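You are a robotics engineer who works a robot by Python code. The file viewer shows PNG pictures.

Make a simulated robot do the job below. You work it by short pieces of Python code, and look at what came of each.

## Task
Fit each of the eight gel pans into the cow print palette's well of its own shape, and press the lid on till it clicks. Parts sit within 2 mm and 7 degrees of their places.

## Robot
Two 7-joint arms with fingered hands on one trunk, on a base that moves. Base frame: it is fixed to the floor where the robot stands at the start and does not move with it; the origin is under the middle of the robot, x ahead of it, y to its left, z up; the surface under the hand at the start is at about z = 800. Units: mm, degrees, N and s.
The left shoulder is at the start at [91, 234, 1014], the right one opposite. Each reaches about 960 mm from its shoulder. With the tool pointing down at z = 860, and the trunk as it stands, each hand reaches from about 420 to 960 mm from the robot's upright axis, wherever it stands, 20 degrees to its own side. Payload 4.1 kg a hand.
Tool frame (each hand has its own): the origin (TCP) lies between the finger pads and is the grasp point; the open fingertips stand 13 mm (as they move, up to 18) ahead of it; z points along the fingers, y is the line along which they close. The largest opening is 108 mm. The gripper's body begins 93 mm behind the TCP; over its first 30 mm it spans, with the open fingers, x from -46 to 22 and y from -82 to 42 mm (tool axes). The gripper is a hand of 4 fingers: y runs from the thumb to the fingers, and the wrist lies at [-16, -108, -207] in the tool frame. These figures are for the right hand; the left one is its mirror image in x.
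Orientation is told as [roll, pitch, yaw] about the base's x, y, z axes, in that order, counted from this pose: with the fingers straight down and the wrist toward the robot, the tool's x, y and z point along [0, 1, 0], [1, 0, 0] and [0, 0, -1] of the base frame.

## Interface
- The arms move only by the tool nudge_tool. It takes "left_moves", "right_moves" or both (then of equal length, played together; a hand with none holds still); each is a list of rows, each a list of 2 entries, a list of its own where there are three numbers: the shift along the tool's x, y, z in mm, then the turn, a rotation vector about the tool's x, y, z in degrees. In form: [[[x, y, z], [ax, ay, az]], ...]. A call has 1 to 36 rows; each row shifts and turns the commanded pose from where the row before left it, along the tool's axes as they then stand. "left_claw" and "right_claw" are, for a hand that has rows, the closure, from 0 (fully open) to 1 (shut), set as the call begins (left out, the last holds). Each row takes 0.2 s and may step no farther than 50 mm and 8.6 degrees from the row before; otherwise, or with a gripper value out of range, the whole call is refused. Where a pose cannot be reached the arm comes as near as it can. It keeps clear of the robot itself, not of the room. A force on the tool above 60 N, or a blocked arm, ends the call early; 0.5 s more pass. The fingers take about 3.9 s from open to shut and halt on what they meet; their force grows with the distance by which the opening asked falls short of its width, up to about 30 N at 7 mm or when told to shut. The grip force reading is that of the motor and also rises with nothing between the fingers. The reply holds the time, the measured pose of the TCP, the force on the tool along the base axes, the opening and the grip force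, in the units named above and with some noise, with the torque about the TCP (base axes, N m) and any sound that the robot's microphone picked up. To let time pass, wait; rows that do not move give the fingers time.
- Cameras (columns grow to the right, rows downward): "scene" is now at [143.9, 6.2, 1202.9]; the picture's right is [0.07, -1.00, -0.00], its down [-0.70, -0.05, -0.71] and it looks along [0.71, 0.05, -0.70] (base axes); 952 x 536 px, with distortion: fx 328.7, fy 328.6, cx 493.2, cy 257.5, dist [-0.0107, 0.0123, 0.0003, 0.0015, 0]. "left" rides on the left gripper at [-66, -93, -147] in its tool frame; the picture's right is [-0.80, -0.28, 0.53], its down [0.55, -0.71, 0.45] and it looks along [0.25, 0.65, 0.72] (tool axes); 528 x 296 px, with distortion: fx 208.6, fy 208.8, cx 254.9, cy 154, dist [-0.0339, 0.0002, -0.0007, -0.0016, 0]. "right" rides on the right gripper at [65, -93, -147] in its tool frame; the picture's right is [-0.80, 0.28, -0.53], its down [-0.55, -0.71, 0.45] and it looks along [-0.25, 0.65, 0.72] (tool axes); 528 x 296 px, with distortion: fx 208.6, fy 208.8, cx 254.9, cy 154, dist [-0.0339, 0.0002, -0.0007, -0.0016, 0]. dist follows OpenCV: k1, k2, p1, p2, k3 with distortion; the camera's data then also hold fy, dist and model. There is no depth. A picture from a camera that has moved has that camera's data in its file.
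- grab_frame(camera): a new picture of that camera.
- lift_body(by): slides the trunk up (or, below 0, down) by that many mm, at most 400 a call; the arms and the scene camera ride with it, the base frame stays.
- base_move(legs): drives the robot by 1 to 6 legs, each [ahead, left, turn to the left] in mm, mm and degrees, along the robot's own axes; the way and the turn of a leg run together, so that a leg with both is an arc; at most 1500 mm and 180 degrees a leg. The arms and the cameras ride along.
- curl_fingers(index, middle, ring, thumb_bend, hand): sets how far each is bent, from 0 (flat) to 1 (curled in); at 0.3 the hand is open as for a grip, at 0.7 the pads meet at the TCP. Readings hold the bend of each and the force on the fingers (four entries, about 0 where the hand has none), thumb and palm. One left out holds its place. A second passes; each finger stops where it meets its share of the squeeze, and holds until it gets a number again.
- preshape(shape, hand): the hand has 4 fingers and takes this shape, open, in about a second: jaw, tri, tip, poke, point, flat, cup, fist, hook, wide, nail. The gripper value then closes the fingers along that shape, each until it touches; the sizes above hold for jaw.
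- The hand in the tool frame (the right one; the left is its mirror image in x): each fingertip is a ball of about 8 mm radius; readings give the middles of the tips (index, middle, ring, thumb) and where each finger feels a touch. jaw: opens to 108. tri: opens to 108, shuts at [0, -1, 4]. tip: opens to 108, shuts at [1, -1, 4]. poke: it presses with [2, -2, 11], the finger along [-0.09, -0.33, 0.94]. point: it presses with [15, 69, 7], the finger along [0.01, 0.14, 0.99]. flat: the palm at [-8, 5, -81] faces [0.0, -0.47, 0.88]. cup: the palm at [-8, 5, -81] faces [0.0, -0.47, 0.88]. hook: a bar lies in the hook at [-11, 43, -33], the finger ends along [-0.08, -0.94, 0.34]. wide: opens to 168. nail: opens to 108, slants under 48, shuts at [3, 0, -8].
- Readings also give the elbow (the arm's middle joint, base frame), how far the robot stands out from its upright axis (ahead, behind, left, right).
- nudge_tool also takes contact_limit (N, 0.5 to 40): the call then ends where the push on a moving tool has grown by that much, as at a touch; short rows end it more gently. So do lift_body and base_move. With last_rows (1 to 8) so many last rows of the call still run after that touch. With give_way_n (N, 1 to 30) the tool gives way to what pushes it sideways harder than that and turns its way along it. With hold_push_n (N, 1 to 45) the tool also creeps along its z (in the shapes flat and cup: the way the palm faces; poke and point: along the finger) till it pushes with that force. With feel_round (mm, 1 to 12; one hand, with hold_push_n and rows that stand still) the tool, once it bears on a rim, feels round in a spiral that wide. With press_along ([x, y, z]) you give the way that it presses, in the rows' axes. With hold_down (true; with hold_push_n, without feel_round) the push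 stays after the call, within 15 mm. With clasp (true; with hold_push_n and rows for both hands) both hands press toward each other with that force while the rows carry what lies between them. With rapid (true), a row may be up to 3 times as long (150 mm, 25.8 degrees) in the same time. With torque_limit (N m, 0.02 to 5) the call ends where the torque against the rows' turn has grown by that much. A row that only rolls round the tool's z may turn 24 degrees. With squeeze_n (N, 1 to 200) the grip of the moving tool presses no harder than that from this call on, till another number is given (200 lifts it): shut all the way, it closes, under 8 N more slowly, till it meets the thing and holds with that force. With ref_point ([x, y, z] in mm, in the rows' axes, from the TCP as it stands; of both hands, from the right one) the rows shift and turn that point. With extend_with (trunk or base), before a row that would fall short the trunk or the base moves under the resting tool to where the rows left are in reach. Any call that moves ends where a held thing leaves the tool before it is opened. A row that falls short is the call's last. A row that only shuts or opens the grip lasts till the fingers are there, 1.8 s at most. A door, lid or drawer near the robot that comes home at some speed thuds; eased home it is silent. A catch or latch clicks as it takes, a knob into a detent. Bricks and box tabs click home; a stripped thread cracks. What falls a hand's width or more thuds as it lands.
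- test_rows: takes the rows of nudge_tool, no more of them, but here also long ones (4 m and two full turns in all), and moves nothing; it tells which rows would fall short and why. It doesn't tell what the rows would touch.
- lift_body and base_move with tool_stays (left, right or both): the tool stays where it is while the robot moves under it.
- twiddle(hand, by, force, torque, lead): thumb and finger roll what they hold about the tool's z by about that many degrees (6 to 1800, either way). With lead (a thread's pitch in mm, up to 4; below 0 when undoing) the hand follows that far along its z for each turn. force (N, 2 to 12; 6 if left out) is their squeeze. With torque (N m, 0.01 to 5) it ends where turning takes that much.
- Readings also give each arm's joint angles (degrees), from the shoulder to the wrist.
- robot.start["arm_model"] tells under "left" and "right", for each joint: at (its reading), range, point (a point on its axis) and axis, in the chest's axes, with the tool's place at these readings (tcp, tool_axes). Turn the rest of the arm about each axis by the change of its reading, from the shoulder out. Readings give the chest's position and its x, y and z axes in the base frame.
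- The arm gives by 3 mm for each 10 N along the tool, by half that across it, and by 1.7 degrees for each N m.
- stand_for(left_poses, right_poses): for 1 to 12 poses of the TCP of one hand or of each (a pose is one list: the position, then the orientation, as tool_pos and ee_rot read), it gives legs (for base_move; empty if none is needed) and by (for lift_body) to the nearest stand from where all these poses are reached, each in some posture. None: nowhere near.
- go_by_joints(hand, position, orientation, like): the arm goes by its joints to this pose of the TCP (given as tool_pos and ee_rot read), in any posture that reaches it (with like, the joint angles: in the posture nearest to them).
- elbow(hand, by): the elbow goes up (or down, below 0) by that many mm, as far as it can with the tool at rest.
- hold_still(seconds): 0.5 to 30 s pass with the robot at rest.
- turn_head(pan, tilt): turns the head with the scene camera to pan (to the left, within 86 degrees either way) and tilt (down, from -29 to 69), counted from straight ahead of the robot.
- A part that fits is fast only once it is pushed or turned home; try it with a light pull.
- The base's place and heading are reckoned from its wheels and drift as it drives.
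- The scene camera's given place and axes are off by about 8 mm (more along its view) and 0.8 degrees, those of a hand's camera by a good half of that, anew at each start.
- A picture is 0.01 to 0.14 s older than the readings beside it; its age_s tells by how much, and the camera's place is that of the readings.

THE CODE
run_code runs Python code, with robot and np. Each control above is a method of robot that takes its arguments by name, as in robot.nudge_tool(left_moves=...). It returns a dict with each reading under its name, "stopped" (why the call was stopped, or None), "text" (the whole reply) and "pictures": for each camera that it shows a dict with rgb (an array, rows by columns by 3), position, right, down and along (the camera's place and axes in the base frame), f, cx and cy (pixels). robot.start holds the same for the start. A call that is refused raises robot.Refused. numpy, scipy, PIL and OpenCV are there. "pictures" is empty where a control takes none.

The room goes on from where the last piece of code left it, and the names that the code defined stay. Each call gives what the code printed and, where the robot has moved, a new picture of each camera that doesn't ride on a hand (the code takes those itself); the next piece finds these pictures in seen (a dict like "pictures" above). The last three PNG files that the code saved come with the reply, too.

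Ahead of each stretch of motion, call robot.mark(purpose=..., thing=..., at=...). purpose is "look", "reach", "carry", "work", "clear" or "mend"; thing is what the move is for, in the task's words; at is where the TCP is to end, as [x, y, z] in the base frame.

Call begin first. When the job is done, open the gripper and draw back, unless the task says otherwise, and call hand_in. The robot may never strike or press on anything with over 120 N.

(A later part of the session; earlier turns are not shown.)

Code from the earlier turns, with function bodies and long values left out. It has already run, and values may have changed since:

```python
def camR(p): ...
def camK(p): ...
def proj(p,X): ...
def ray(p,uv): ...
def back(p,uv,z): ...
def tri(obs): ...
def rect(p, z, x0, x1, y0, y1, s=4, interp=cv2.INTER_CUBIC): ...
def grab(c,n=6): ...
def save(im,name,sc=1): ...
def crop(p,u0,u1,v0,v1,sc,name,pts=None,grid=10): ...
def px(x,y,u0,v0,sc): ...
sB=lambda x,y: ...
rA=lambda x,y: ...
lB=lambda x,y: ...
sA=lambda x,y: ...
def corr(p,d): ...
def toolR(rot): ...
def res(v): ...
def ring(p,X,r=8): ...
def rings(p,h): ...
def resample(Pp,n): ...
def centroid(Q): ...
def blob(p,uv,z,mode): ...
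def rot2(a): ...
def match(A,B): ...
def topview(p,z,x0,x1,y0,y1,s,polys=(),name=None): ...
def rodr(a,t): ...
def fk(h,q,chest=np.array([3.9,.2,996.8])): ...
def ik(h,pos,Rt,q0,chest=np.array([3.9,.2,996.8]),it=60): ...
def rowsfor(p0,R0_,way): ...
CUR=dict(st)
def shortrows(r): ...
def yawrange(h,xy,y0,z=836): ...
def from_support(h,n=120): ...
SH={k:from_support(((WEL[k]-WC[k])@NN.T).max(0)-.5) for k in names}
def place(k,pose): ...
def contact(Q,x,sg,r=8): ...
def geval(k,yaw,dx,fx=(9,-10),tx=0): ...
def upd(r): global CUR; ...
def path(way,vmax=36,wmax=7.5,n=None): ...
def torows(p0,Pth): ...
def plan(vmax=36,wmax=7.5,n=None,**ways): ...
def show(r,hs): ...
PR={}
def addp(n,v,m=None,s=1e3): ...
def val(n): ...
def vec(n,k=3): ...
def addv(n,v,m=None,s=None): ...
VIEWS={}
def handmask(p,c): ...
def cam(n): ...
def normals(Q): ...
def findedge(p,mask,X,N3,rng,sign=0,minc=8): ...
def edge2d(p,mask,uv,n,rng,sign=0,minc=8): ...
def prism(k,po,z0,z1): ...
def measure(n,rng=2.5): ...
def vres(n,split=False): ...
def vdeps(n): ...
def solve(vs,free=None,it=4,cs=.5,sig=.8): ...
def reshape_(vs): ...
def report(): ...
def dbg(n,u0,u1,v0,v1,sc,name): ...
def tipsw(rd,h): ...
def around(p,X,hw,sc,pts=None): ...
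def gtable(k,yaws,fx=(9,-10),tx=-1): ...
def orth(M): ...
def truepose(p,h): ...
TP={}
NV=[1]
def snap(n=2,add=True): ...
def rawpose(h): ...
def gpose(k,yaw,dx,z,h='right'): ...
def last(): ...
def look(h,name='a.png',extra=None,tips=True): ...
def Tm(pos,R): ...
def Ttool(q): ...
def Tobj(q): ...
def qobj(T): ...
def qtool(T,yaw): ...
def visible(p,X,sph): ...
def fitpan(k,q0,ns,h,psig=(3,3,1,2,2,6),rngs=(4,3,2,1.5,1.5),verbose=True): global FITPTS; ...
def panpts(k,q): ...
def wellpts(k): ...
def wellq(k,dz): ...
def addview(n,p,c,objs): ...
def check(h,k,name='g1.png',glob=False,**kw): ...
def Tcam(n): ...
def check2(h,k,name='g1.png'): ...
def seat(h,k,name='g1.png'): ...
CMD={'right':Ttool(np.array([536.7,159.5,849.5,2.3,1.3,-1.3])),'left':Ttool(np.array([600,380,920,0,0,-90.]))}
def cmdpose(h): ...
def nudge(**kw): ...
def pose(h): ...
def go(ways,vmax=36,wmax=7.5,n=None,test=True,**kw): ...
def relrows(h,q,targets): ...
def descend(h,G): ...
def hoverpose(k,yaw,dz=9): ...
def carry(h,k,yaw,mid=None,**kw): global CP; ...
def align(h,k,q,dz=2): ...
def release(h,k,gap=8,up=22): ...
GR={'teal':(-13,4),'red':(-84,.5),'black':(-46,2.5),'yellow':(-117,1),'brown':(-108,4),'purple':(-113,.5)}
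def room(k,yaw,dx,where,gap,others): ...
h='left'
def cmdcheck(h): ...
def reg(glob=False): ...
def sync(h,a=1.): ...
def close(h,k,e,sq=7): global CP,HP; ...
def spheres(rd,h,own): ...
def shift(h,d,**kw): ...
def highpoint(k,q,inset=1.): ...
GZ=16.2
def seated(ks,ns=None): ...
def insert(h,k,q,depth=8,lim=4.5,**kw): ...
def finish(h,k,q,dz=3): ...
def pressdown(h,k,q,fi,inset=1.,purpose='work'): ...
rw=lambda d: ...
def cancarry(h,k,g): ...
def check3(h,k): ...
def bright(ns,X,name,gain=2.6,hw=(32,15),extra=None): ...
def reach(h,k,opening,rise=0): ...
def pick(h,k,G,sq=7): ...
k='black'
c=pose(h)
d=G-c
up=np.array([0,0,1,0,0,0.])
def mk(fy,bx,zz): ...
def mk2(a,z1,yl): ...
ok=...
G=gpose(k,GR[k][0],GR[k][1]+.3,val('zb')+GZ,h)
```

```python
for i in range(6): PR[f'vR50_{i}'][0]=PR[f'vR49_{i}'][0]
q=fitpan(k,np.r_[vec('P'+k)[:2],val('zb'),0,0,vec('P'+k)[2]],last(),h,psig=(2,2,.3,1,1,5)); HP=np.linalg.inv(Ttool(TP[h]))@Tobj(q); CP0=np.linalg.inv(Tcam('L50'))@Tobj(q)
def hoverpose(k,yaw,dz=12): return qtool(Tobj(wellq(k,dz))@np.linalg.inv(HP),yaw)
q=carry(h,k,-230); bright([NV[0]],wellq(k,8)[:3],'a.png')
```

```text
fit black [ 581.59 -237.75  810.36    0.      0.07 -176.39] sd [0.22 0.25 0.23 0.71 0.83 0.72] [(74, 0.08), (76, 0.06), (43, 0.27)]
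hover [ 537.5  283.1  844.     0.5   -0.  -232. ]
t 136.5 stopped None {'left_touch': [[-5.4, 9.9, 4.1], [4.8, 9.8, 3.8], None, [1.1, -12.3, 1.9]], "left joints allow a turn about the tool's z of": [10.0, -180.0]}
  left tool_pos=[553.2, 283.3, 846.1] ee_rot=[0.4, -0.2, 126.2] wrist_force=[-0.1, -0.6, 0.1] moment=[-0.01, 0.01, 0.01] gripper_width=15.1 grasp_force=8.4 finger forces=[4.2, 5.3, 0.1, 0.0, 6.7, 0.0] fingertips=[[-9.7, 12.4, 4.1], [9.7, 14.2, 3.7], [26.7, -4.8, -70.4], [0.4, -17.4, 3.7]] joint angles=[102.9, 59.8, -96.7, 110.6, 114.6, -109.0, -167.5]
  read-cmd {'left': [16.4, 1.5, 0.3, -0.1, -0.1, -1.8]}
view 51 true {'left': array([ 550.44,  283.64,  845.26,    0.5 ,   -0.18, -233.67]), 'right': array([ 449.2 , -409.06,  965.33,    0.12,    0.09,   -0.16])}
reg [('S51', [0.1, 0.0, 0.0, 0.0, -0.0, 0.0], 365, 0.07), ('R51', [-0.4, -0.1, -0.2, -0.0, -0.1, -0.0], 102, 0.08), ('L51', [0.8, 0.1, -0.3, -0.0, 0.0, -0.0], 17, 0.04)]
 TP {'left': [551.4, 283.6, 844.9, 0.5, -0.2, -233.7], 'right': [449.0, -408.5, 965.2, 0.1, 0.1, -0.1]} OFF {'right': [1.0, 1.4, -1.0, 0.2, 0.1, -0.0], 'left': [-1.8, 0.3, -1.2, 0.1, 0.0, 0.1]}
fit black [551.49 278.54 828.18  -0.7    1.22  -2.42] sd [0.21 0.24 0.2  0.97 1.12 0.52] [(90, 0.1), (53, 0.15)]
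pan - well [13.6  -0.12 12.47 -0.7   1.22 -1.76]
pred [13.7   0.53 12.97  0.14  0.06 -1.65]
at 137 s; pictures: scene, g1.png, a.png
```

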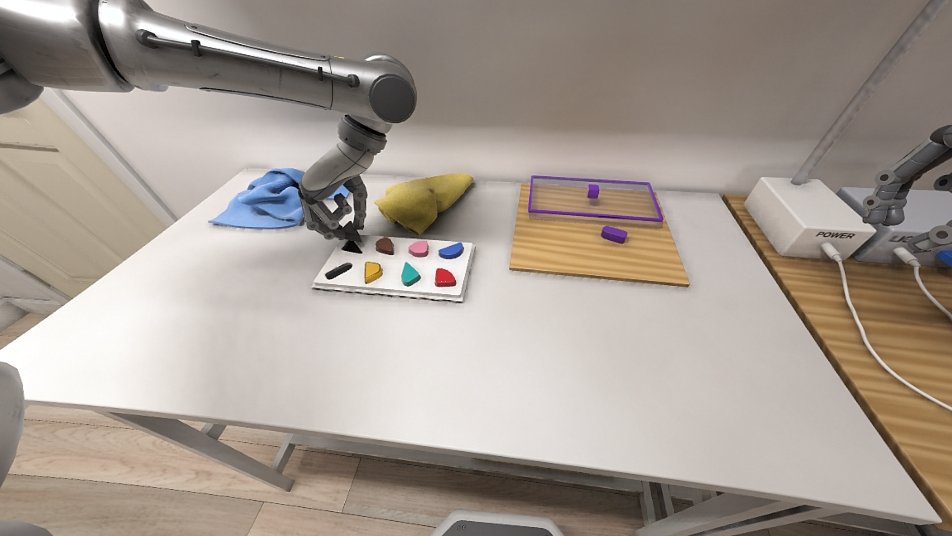

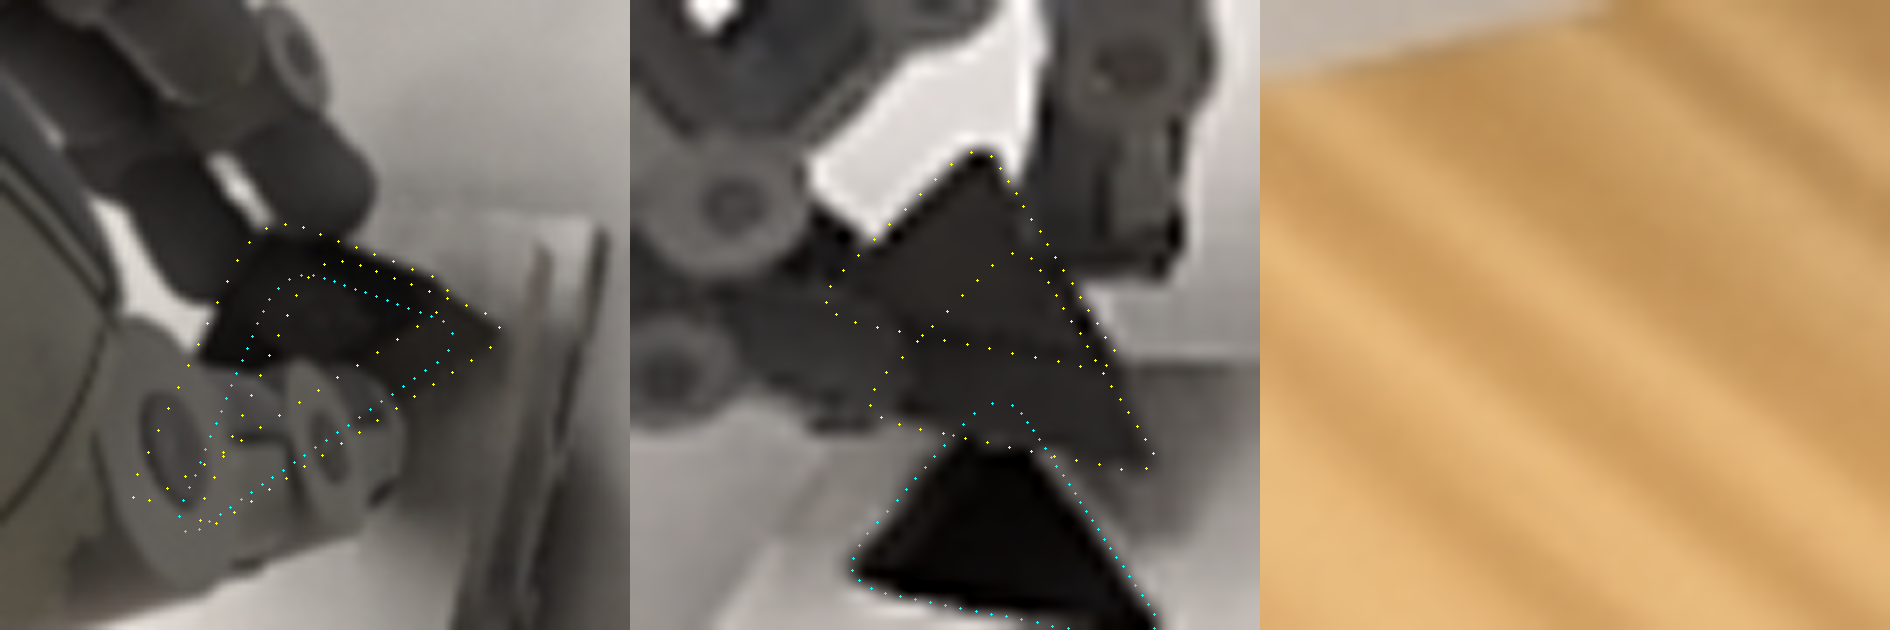

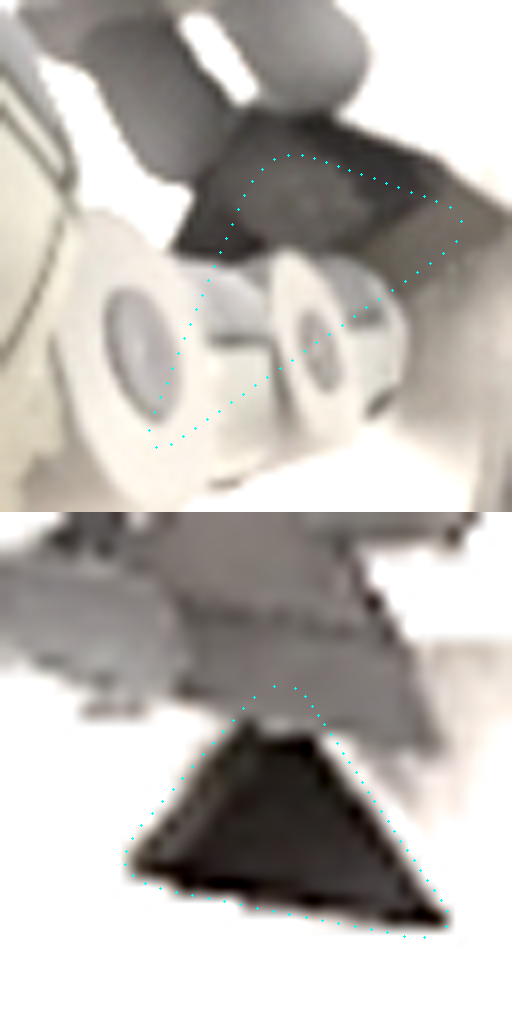

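```python
def syncall(h): CMD[h]=Ttool(rawpose(h))
syncall(h)
addp('basex',63.5); addp('basey',121); addp('zl',-5,-5,3)
_measure=measure
def measure(n,rng=2.5):
    _measure(n,rng); V=VIEWS[n]; p=cam(n); po=vec('deck'); R=rot2(po[2]); cl=R.T@(p['position'][:2]-po[:2])
    if 'deck' not in V['objs']: return
    m=V['mask'].copy()
    for ax,sg in[(0,1),(0,-1),(1,1),(1,-1)]:
        a='xy'[ax]; L=val('deck'+'yx'[ax])-2; t=np.arange(-L,L,3.); Q=np.zeros((len(t),2)); Q[:,1-ax]=t; N=np.zeros_like(Q); N[:,ax]=sg
        if cl[ax]*sg<val('base'+a)+25: continue
        X=np.c_[(Q+val('base'+a)*N)@R.T+po[:2],np.full(len(Q),val('zd')+val('zl'))]
        uv,ok_,s_,sc=findedge(p,m,X,np.c_[N@R.T,np.zeros(len(Q))],rng,-1,10)
        if ok_.sum()>2: V['E'].append(dict(o='deck',Q=Q[ok_],N=N[ok_],dil='base'+a,z0='zd',z1='zl',uv=uv[ok_],sg=s_[ok_],sc=sc[ok_],w=.6,d=ray(p,uv[ok_])@camR(p).T))
vv=['S0','S1','R1','L1','R2','R5','R8','R12','R15','L19','L22','L27','L30','L35','L39','L43','L44','L46','L47']
for rng in(3,2,1.5):
    for n in vv: measure(n,rng)
    s2=solve(vv,free=lambda x:x in('basex','basey','zl'),cs=.5,it=3,sig=.5); print(val('basex'),val('basey'),val('zl'),s2)
for n in vv: print(n,[(e['dil'],len(r),round(float(np.median(r)),2)) for e,r in zip(VIEWS[n]['E'],vres(n,True)) if e['dil'][:4]=='base'])
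reg(); q=fitpan(k,qobj(Ttool(TP[h])@HP),last(),h,psig=(3,3,2,1,1,2)); CP=np.linalg.inv(Tcam('L51'))@Tobj(q); print((q-wellq(k,0)).round(2),(qobj(Tcam('L51')@CP0)-wellq(k,0)).round(2))
dbg('L51',150,400,100,296,5,'b.png')
align(h,k,q,6); q,q2=check3(h,k); bright([NV[0]],wellq(k,8)[:3],'a.png')
```

```text
62.19587130998448 119.5634620003395 -7.599747900249706 {'basex': 0.10673618184024682, 'basey': 0.14685075724156574, 'zl': 0.24715077987641965}
62.18105137311052 119.56050737718986 -7.60383479324917 {'basex': 0.10766840840187326, 'basey': 0.1470743212072878, 'zl': 0.24852167490824467}
62.18510531132656 119.56186085224739 -7.589492995313522 {'basex': 0.10759991437519968, 'basey': 0.14709589957042038, 'zl': 0.2483129431057445}
S0 [('basex', 76, 0.15), ('basey', 38, -0.05)]
S1 [('basex', 76, 0.15), ('basey', 38, -0.11)]
R1 [('basey', 38, 0.07)]
L1 [('basey', 38, -0.04)]
R2 [('basey', 38, 0.05)]
R5 []
R8 []
R12 []
R15 []
L19 [('basex', 53, 0.07)]
L22 [('basex', 52, 0.01)]
L27 []
L30 []
L35 [('basex', 72, 0.11)]
L39 [('basex', 71, 0.09)]
L43 [('basex', 41, -0.56)]
L44 [('basex', 40, -0.43)]
L46 [('basex', 43, -0.54)]
L47 [('basex', 49, -0.31)]
reg [('S51', [0.1, -0.0, 0.1, 0.0, -0.0, 0.0], 478, 0.08), ('R51', [-0.4, -0.1, -0.2, -0.0, -0.1, -0.0], 102, 0.08), ('L51', [0.8, 0.1, -0.4, -0.0, 0.0, -0.0], 44, 0.07)]
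 TP {'left': [551.4, 283.6, 845.0, 0.5, -0.2, -233.7], 'right': [449.0, -408.5, 965.2, 0.1, 0.1, -0.1]} OFF {'right': [1.0, 1.4, -1.0, 0.2, 0.1, -0.0], 'left': [-1.8, 0.3, -1.1, 0.1, 0.0, 0.1]}
fit black [551.62 278.57 828.16  -0.41   0.77  -2.32] sd [0.19 0.2  0.2  0.73 0.8  0.5 ] [(91, 0.13), (53, 0.15)]
[13.74 -0.09 12.45 -0.41  0.77 -1.67] [13.82  0.49 13.06  0.14  0.06 -1.63]
t 137.6 stopped None {'left_touch': [[-5.8, 8.3, 3.6], [5.3, 9.8, 4.1], None, [1.4, -11.3, 3.1]], "left joints allow a turn about the tool's z of": [10.0, -180.0]}
  left tool_pos=[539.9, 284.1, 838.2] ee_rot=[-0.4, 0.1, 127.8] wrist_force=[0.0, 0.6, -1.4] moment=[0.01, 0.03, 0.01] gripper_width=15.1 grasp_force=7.5 finger forces=[4.3, 5.3, 0.0, 0.0, 6.8, 0.0] fingertips=[[-9.7, 12.4, 4.1], [9.7, 14.2, 3.7], [26.7, -4.8, -70.4], [0.4, -17.4, 3.7]] joint angles=[102.4, 60.9, -96.6, 113.5, 115.0, -107.8, -163.9]
  read-cmd {'left': [0.7, 0.8, -1.5, -0.3, 0.2, -0.1]}
view 52 true {'left': array([ 537.37,  281.97,  839.28,   -0.3 ,    0.17, -232.1 ]), 'right': array([ 449.12, -409.  ,  965.46,    0.11,    0.08,   -0.17])}
reg [('S52', [0.1, -0.0, 0.0, 0.0, -0.0, 0.0], 472, 0.08), ('R52', [-0.4, -0.2, -0.3, 0.0, -0.1, -0.0], 103, 0.08), ('L52', [1.0, 0.5, 0.1, -0.0, 0.1, -0.0], 49, 0.1)]
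 TP {'left': [538.3, 281.9, 838.3, -0.4, 0.2, -232.1], 'right': [448.9, -408.3, 965.5, 0.1, 0.1, -0.1]} OFF {'right': [1.0, 1.5, -0.8, 0.2, 0.1, -0.0], 'left': [-1.6, -2.2, 0.1, 0.0, 0.1, 0.1]}
pan - well [ 0.97 -1.73  5.74 -0.21 -0.12 -0.11]
fit black [538.65 277.23 821.12  -0.27  -0.18  -1.24] sd [0.16 0.14 0.2  0.29 0.3  0.42] [(92, 0.25), (50, 0.27)]
direct [ 0.77 -1.43  5.41 -0.27 -0.18 -0.58]
at 138 s; pictures: scene, b.png, g1.png, a.png
```

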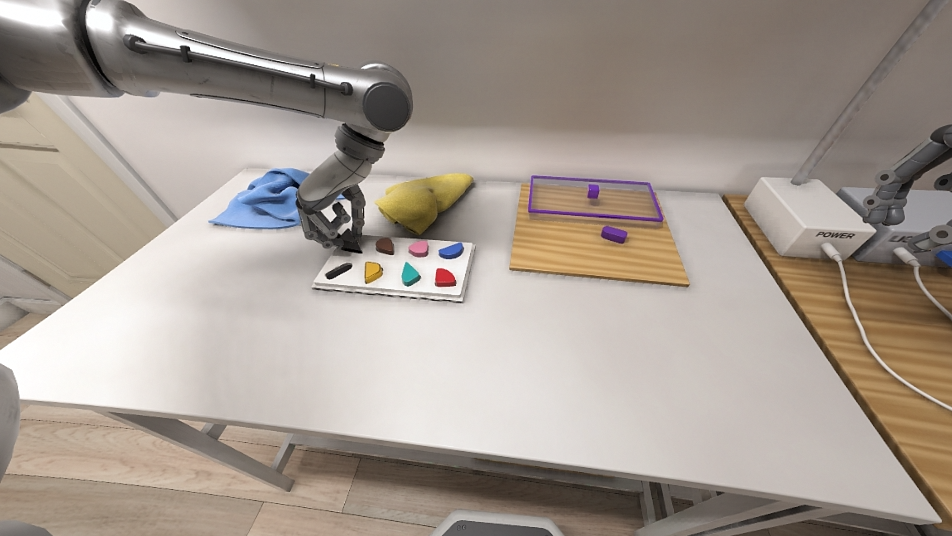

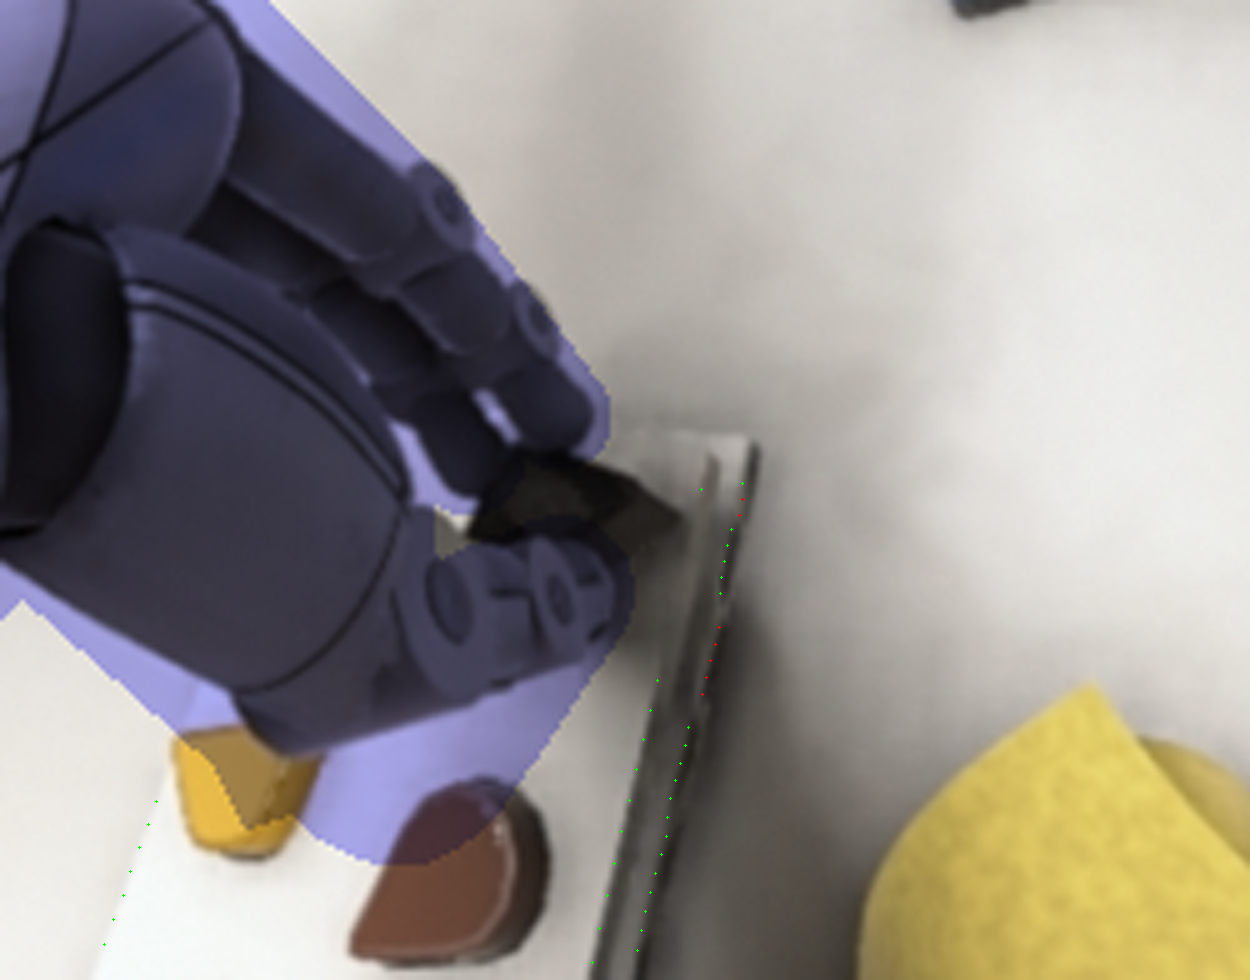

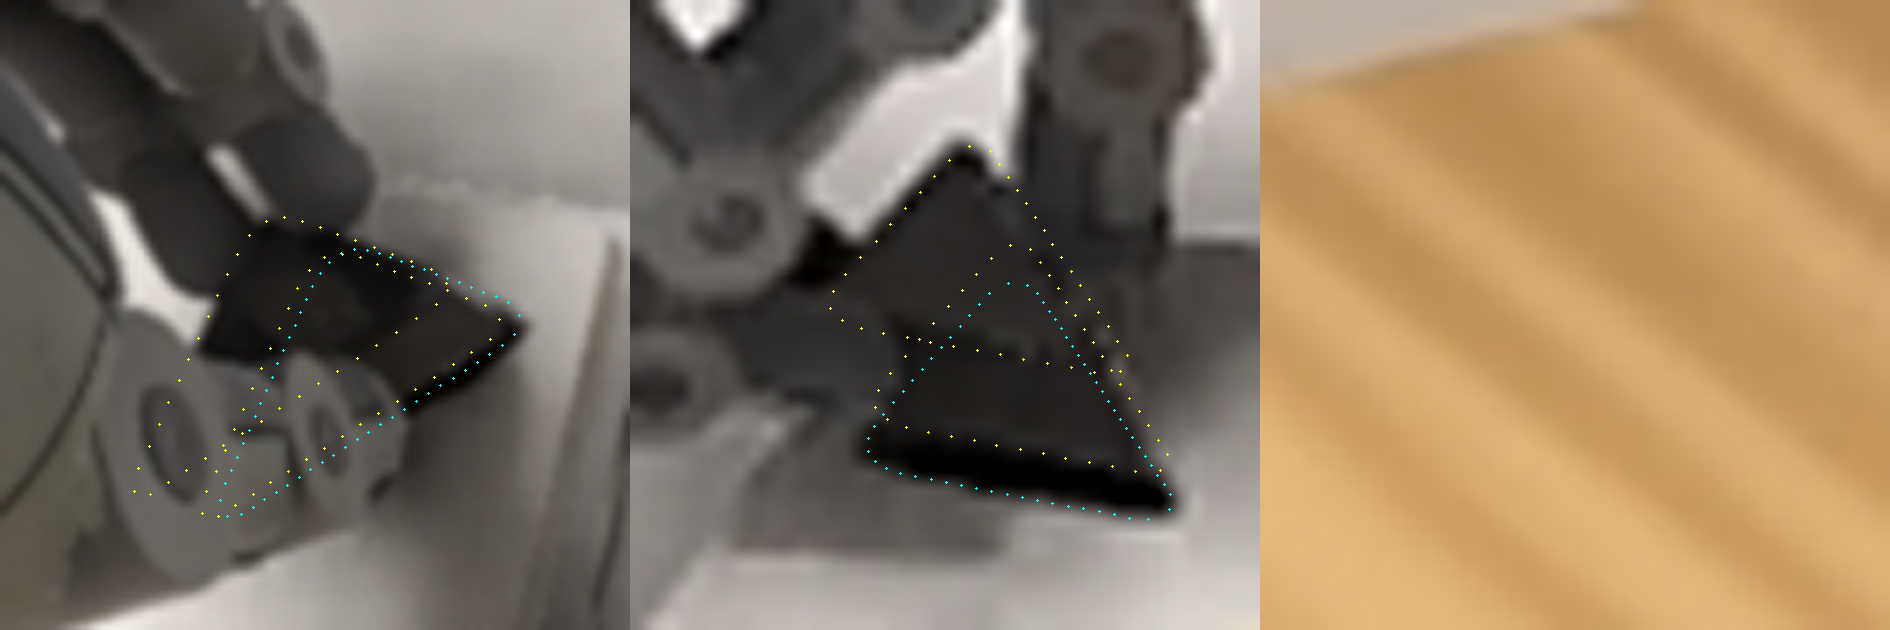

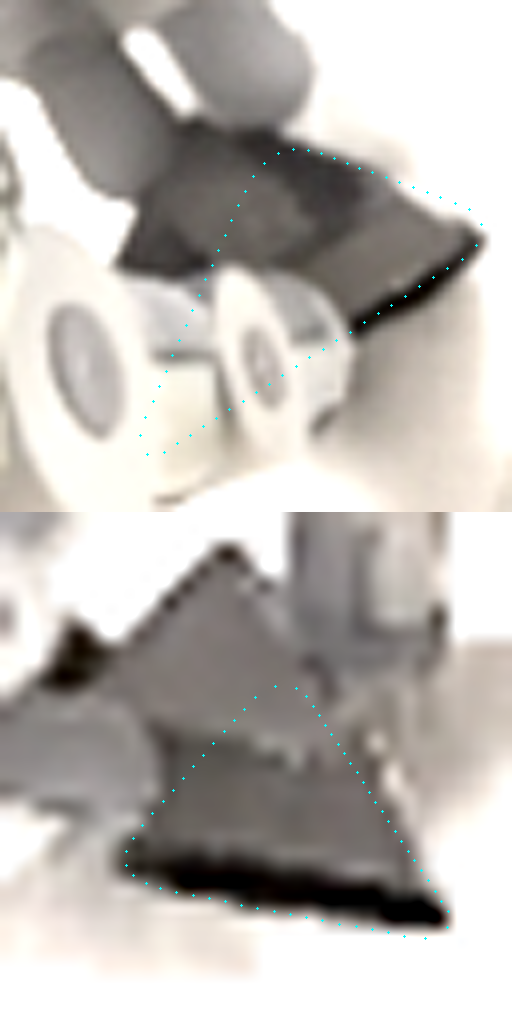

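```python
_measure2=measure
def measure(n,rng=2.5):
    _measure2(n,rng); V=VIEWS[n]; p=cam(n)
    if V['c']=='scene': return
    for o in V['objs']:
        if o[0]!='I': continue
        kk=o[1:]; po=vec('W'+kk); R=rot2(po[2]); cl=R.T@(p['position'][:2]-po[:2]); Q=SH[kk][::2]; N=normals(SH[kk])[::2]
        v=cl-Q; f=(v*N).sum(1)/np.linalg.norm(v,axis=1)>.15; Q=Q[f]; N=N[f]
        if not len(Q): continue
        X=np.c_[(Q+val('clr')*N)@R.T+po[:2],np.full(len(Q),val('zd'))]
        uv,ok_,s_,sc=findedge(p,V['mask'],X,np.c_[N@R.T,np.zeros(len(Q))],rng,1)
        if ok_.sum()>2: V['E'].append(dict(o='W'+kk,Q=Q[ok_],N=N[ok_],dil='clr',z0='zd',z1='zero',uv=uv[ok_],sg=s_[ok_],sc=sc[ok_],w=.8,d=ray(p,uv[ok_])@camR(p).T))
for n in['L51','L52']:
    for rng in(2.5,1.5): measure(n,rng); solve([n],free=lambda x:x[0]=='v',cs=.4,it=3,sig=.5)
    print(n,vec('v'+n+'_',6).round(2),[(e['o'],len(r),round(float(np.median(r)),2)) for e,r in zip(VIEWS[n]['E'],vres(n,True))])
q51=fitpan(k,np.array([551.62,278.57,828.16,0,0,-2.32]),['S51','L51'],h,psig=(3,3,2,1,1,2)); CP=np.linalg.inv(Tcam('L51'))@Tobj(q51)
reg(); q=qobj(Tcam('L52')@CP); print((q-wellq(k,0)).round(2))
q2=fitpan(k,q,last(),h,psig=(1,1,1,.3,.3,.5),rngs=(1.5,1.2,1.2)); print('direct',(q2-wellq(k,0)).round(2))
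look(h,'g1.png',[(panpts(k,q2),(255,255,0)),(wellpts(k),(0,255,255))],False)
```

```text
L51 [ 0.98 -0.9  -0.28  0.05  0.04 -0.  ] [('deck', 11, -0.19), ('deck', 7, 0.16), ('deck', 24, -0.17), ('Wyellow', 8, 0.36), ('Wbrown', 11, 0.83)]
L52 [ 0.83  0.4   0.01 -0.01  0.08 -0.  ] [('deck', 16, -0.26), ('deck', 6, 0.34), ('deck', 5, 0.05), ('deck', 22, -0.0), ('Wbrown', 14, 0.33), ('Wblack', 5, 1.22)]
fit black [551.77 279.5  828.48  -0.21   0.9   -1.24] sd [0.23 0.2  0.24 0.77 0.89 0.56] [(93, 0.27), (53, 0.21)]
reg [('S52', [0.1, -0.0, 0.0, 0.0, -0.0, 0.0], 472, 0.08), ('R52', [-0.4, -0.2, -0.3, 0.0, -0.1, -0.0], 103, 0.08), ('L52', [0.6, -0.0, -0.2, 0.0, 0.1, 0.0], 81, 0.45)]
 TP {'left': [538.1, 282.2, 839.0, -0.3, 0.2, -232.1], 'right': [448.9, -408.3, 965.5, 0.2, 0.1, -0.1]} OFF {'right': [1.0, 1.5, -0.8, 0.3, 0.1, -0.0], 'left': [-1.8, -1.9, 0.8, 0.1, 0.1, 0.1]}
[ 0.84 -1.68  6.5  -0.06  0.04  0.99]
fit black [538.21 277.48 821.65  -0.05  -0.05  -0.21] sd [0.16 0.13 0.19 0.29 0.3  0.41] [(91, 0.15), (50, 0.26)]
direct [ 0.32 -1.18  5.94 -0.05 -0.05  0.44]
at 138 s; pictures: g1.png
```

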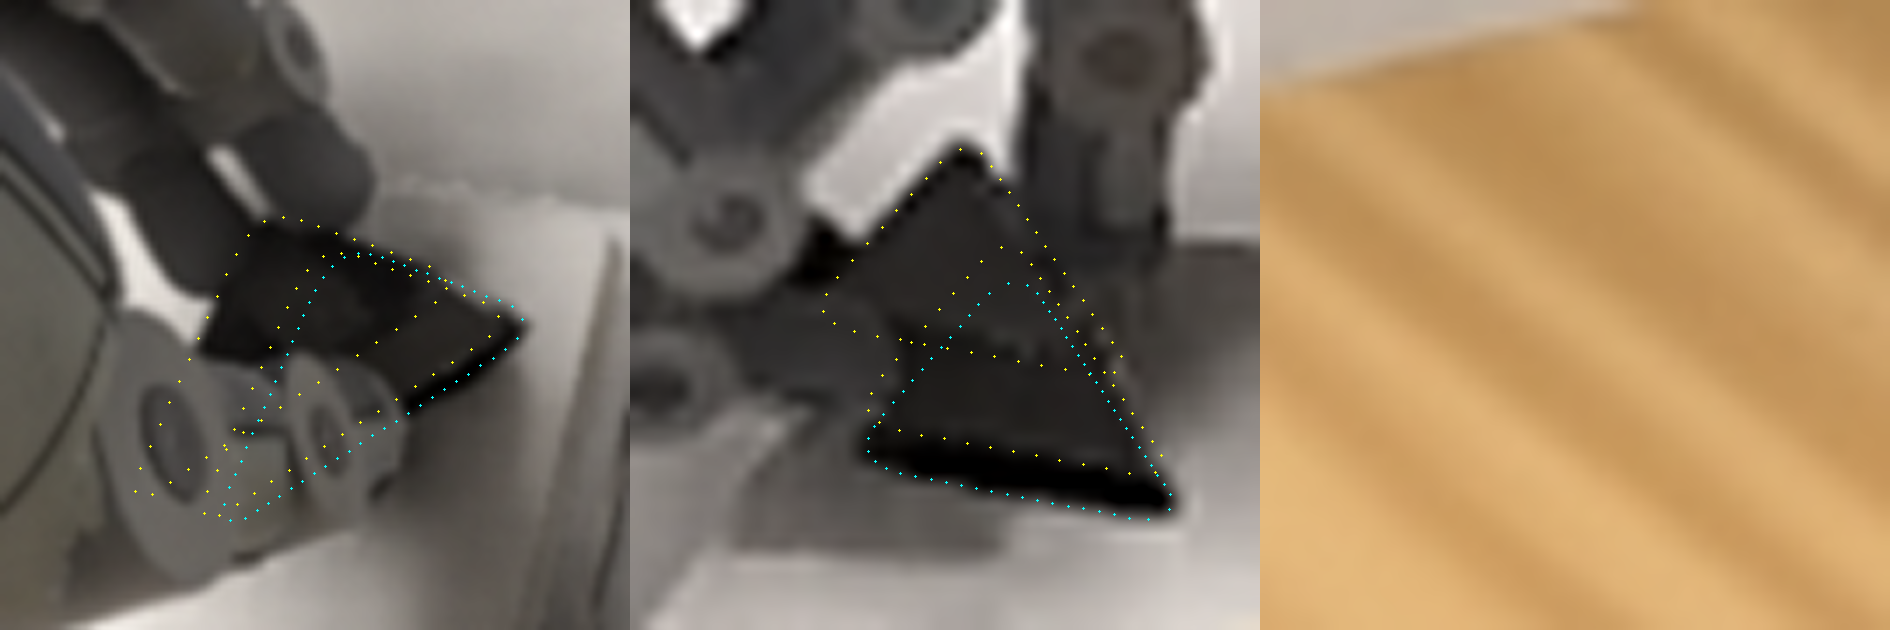

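```python
measure=_measure2
q=wellq(k,5.8)+[.5,-1.0,0,0,0,0]
insert(h,k,q); q=check2(h,k); bright([NV[0]-1,NV[0]],wellq(k,8)[:3],'a.png')
```

```text
t 140.4 stopped stopped in row 11 (left hand): the force on the tool changed by as much as was asked; the commanded pose now lies on the row's line, as far along as the tool got {'left_touch': [[-5.8, 9.1, 5.0], [5.8, 10.1, 4.0], None, [0.4, -11.9, 2.4]], "left joints allow a turn about the tool's z of": [10.0, -180.0], 'stopped in row 11 (left hand)': "the force on the tool changed by as much as was asked; the commanded pose now lies on the row's line, as far along as the tool got"}
  left tool_pos=[538.4, 284.2, 829.3] ee_rot=[-0.4, 0.1, 127.8] wrist_force=[-0.4, -0.3, 1.7] moment=[0.02, 0.02, 0.0] gripper_width=15.3 grasp_force=7.9 finger forces=[3.7, 5.0, 0.0, 0.0, 6.6, 0.0] fingertips=[[-9.3, 13.4, 4.8], [9.8, 13.9, 4.5], [26.7, -4.8, -70.4], [0.2, -18.5, 2.4]] joint angles=[101.4, 60.7, -96.8, 113.8, 114.0, -107.1, -163.6]
  read-cmd {'left': [-0.2, -0.2, 0.0, -0.3, 0.2, -0.1]}
view 53 true {'left': array([ 537.57,  283.72,  828.79,   -0.4 ,    0.16, -232.14]), 'right': array([ 448.93, -409.17,  965.36,    0.12,    0.07,   -0.17])}
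reg [('S53', [0.1, 0.0, 0.0, 0.0, -0.0, 0.0], 470, 0.08), ('R53', [-0.2, -0.1, -0.5, 0.0, -0.1, 0.0], 106, 0.08), ('L53', [0.2, 0.4, -0.3, -0.0, 0.0, 0.0], 49, 0.09)]
 TP {'left': [537.9, 283.2, 828.7, -0.4, 0.2, -232.1], 'right': [448.6, -408.5, 965.5, 0.2, 0.1, -0.1]} OFF {'right': [0.9, 1.5, -0.7, 0.3, 0.1, -0.0], 'left': [-0.5, -1.0, -0.6, 0.0, 0.1, 0.1]}
pan - well [ 0.65 -0.64 -3.84 -0.02  0.02  0.98]
at 140 s; pictures: scene, g1.png, a.png
```

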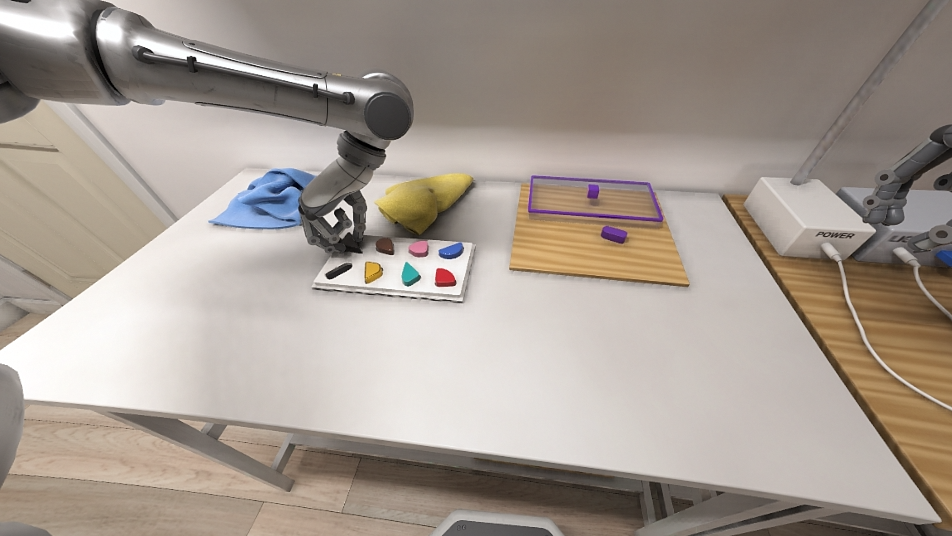

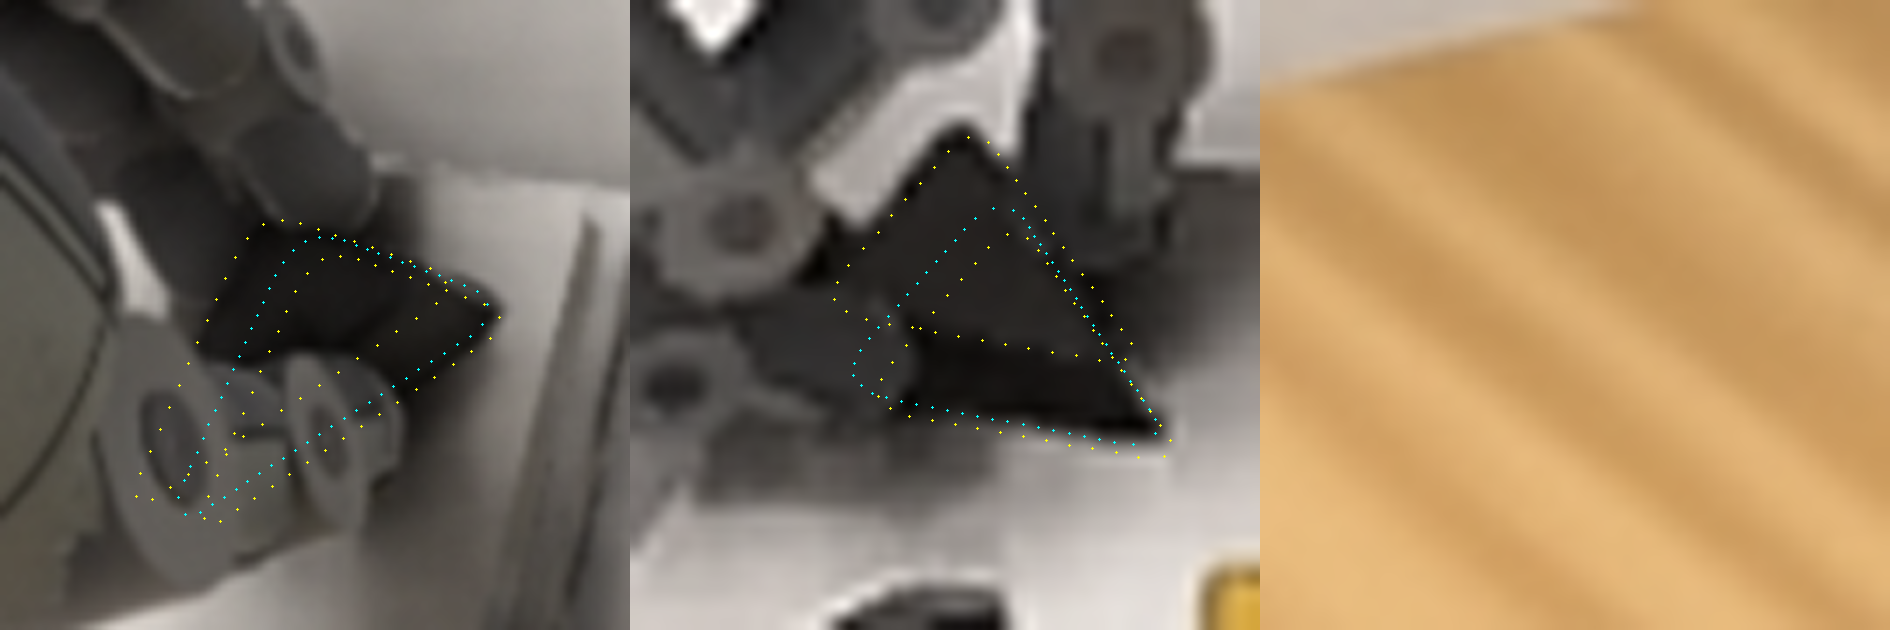

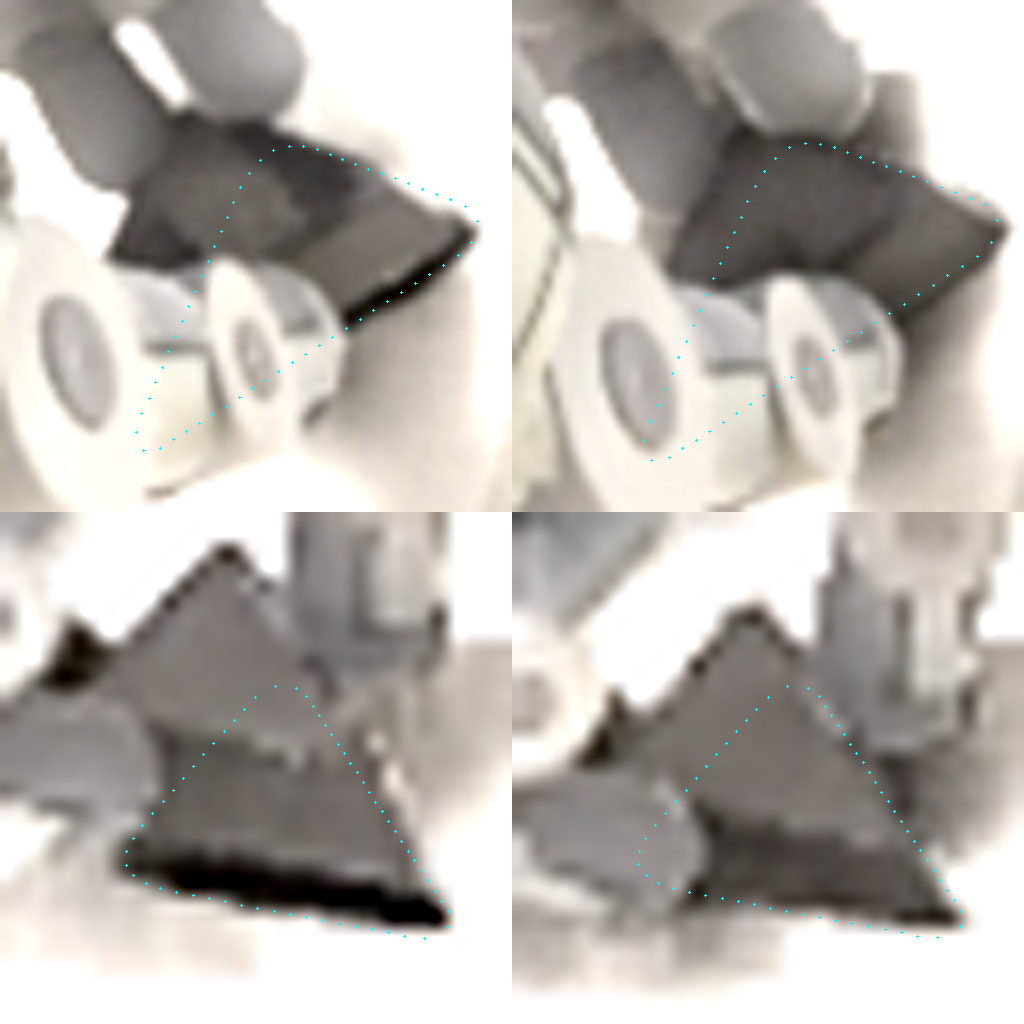

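```python
release(h,k,up=19); q=seat(h,k); bright([NV[0]-1,NV[0]],wellq(k,8)[:3],'a.png')
```

```text
t 143.2 stopped None {"left joints allow a turn about the tool's z of": [10.0, -180.0]}
  left tool_pos=[539.0, 284.7, 847.7] ee_rot=[-0.4, 0.1, 127.8] wrist_force=[0.1, -0.2, 0.0] moment=[0.0, 0.01, 0.01] gripper_width=26.2 grasp_force=0.1 finger forces=[0.1, 0.1, 0.0, 0.0, 0.1, 0.0] fingertips=[[-9.2, 20.9, 3.7], [9.1, 21.0, 4.2], [27.4, -8.0, -60.2], [1.3, -20.9, 3.0]] joint angles=[102.8, 61.2, -95.7, 113.2, 115.5, -108.9, -164.2]
  read-cmd {'left': [0.4, 0.4, -0.6, -0.3, 0.2, -0.1]}
view 54 true {'left': array([ 538.46,  283.33,  847.  ,   -0.26,    0.12, -232.17]), 'right': array([ 449.12, -409.11,  965.46,    0.11,    0.07,   -0.17])}
reg [('S54', [0.1, 0.0, -0.0, 0.0, -0.0, -0.0], 472, 0.08), ('R54', [-0.3, -0.2, -0.5, 0.0, -0.1, 0.0], 106, 0.08), ('L54', [0.0, 0.8, -0.3, -0.0, -0.0, 0.0], 51, 0.13)]
 TP {'left': [538.7, 282.4, 846.8, -0.2, 0.2, -232.2], 'right': [448.8, -408.4, 965.6, 0.2, 0.1, -0.1]} OFF {'right': [0.9, 1.4, -0.7, 0.3, 0.1, -0.0], 'left': [-0.3, -2.3, -0.9, 0.2, 0.1, 0.0]}
fit black [539.42 278.54 810.99   2.2   -6.56  -0.26] sd [0.36 0.44 0.4  1.78 1.87 0.68] [(79, 0.31), (46, 0.1)]
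seated - well [ 1.53 -0.12 -4.72  2.2  -6.56  0.4 ]
at 143 s; pictures: scene, g1.png, a.png
```

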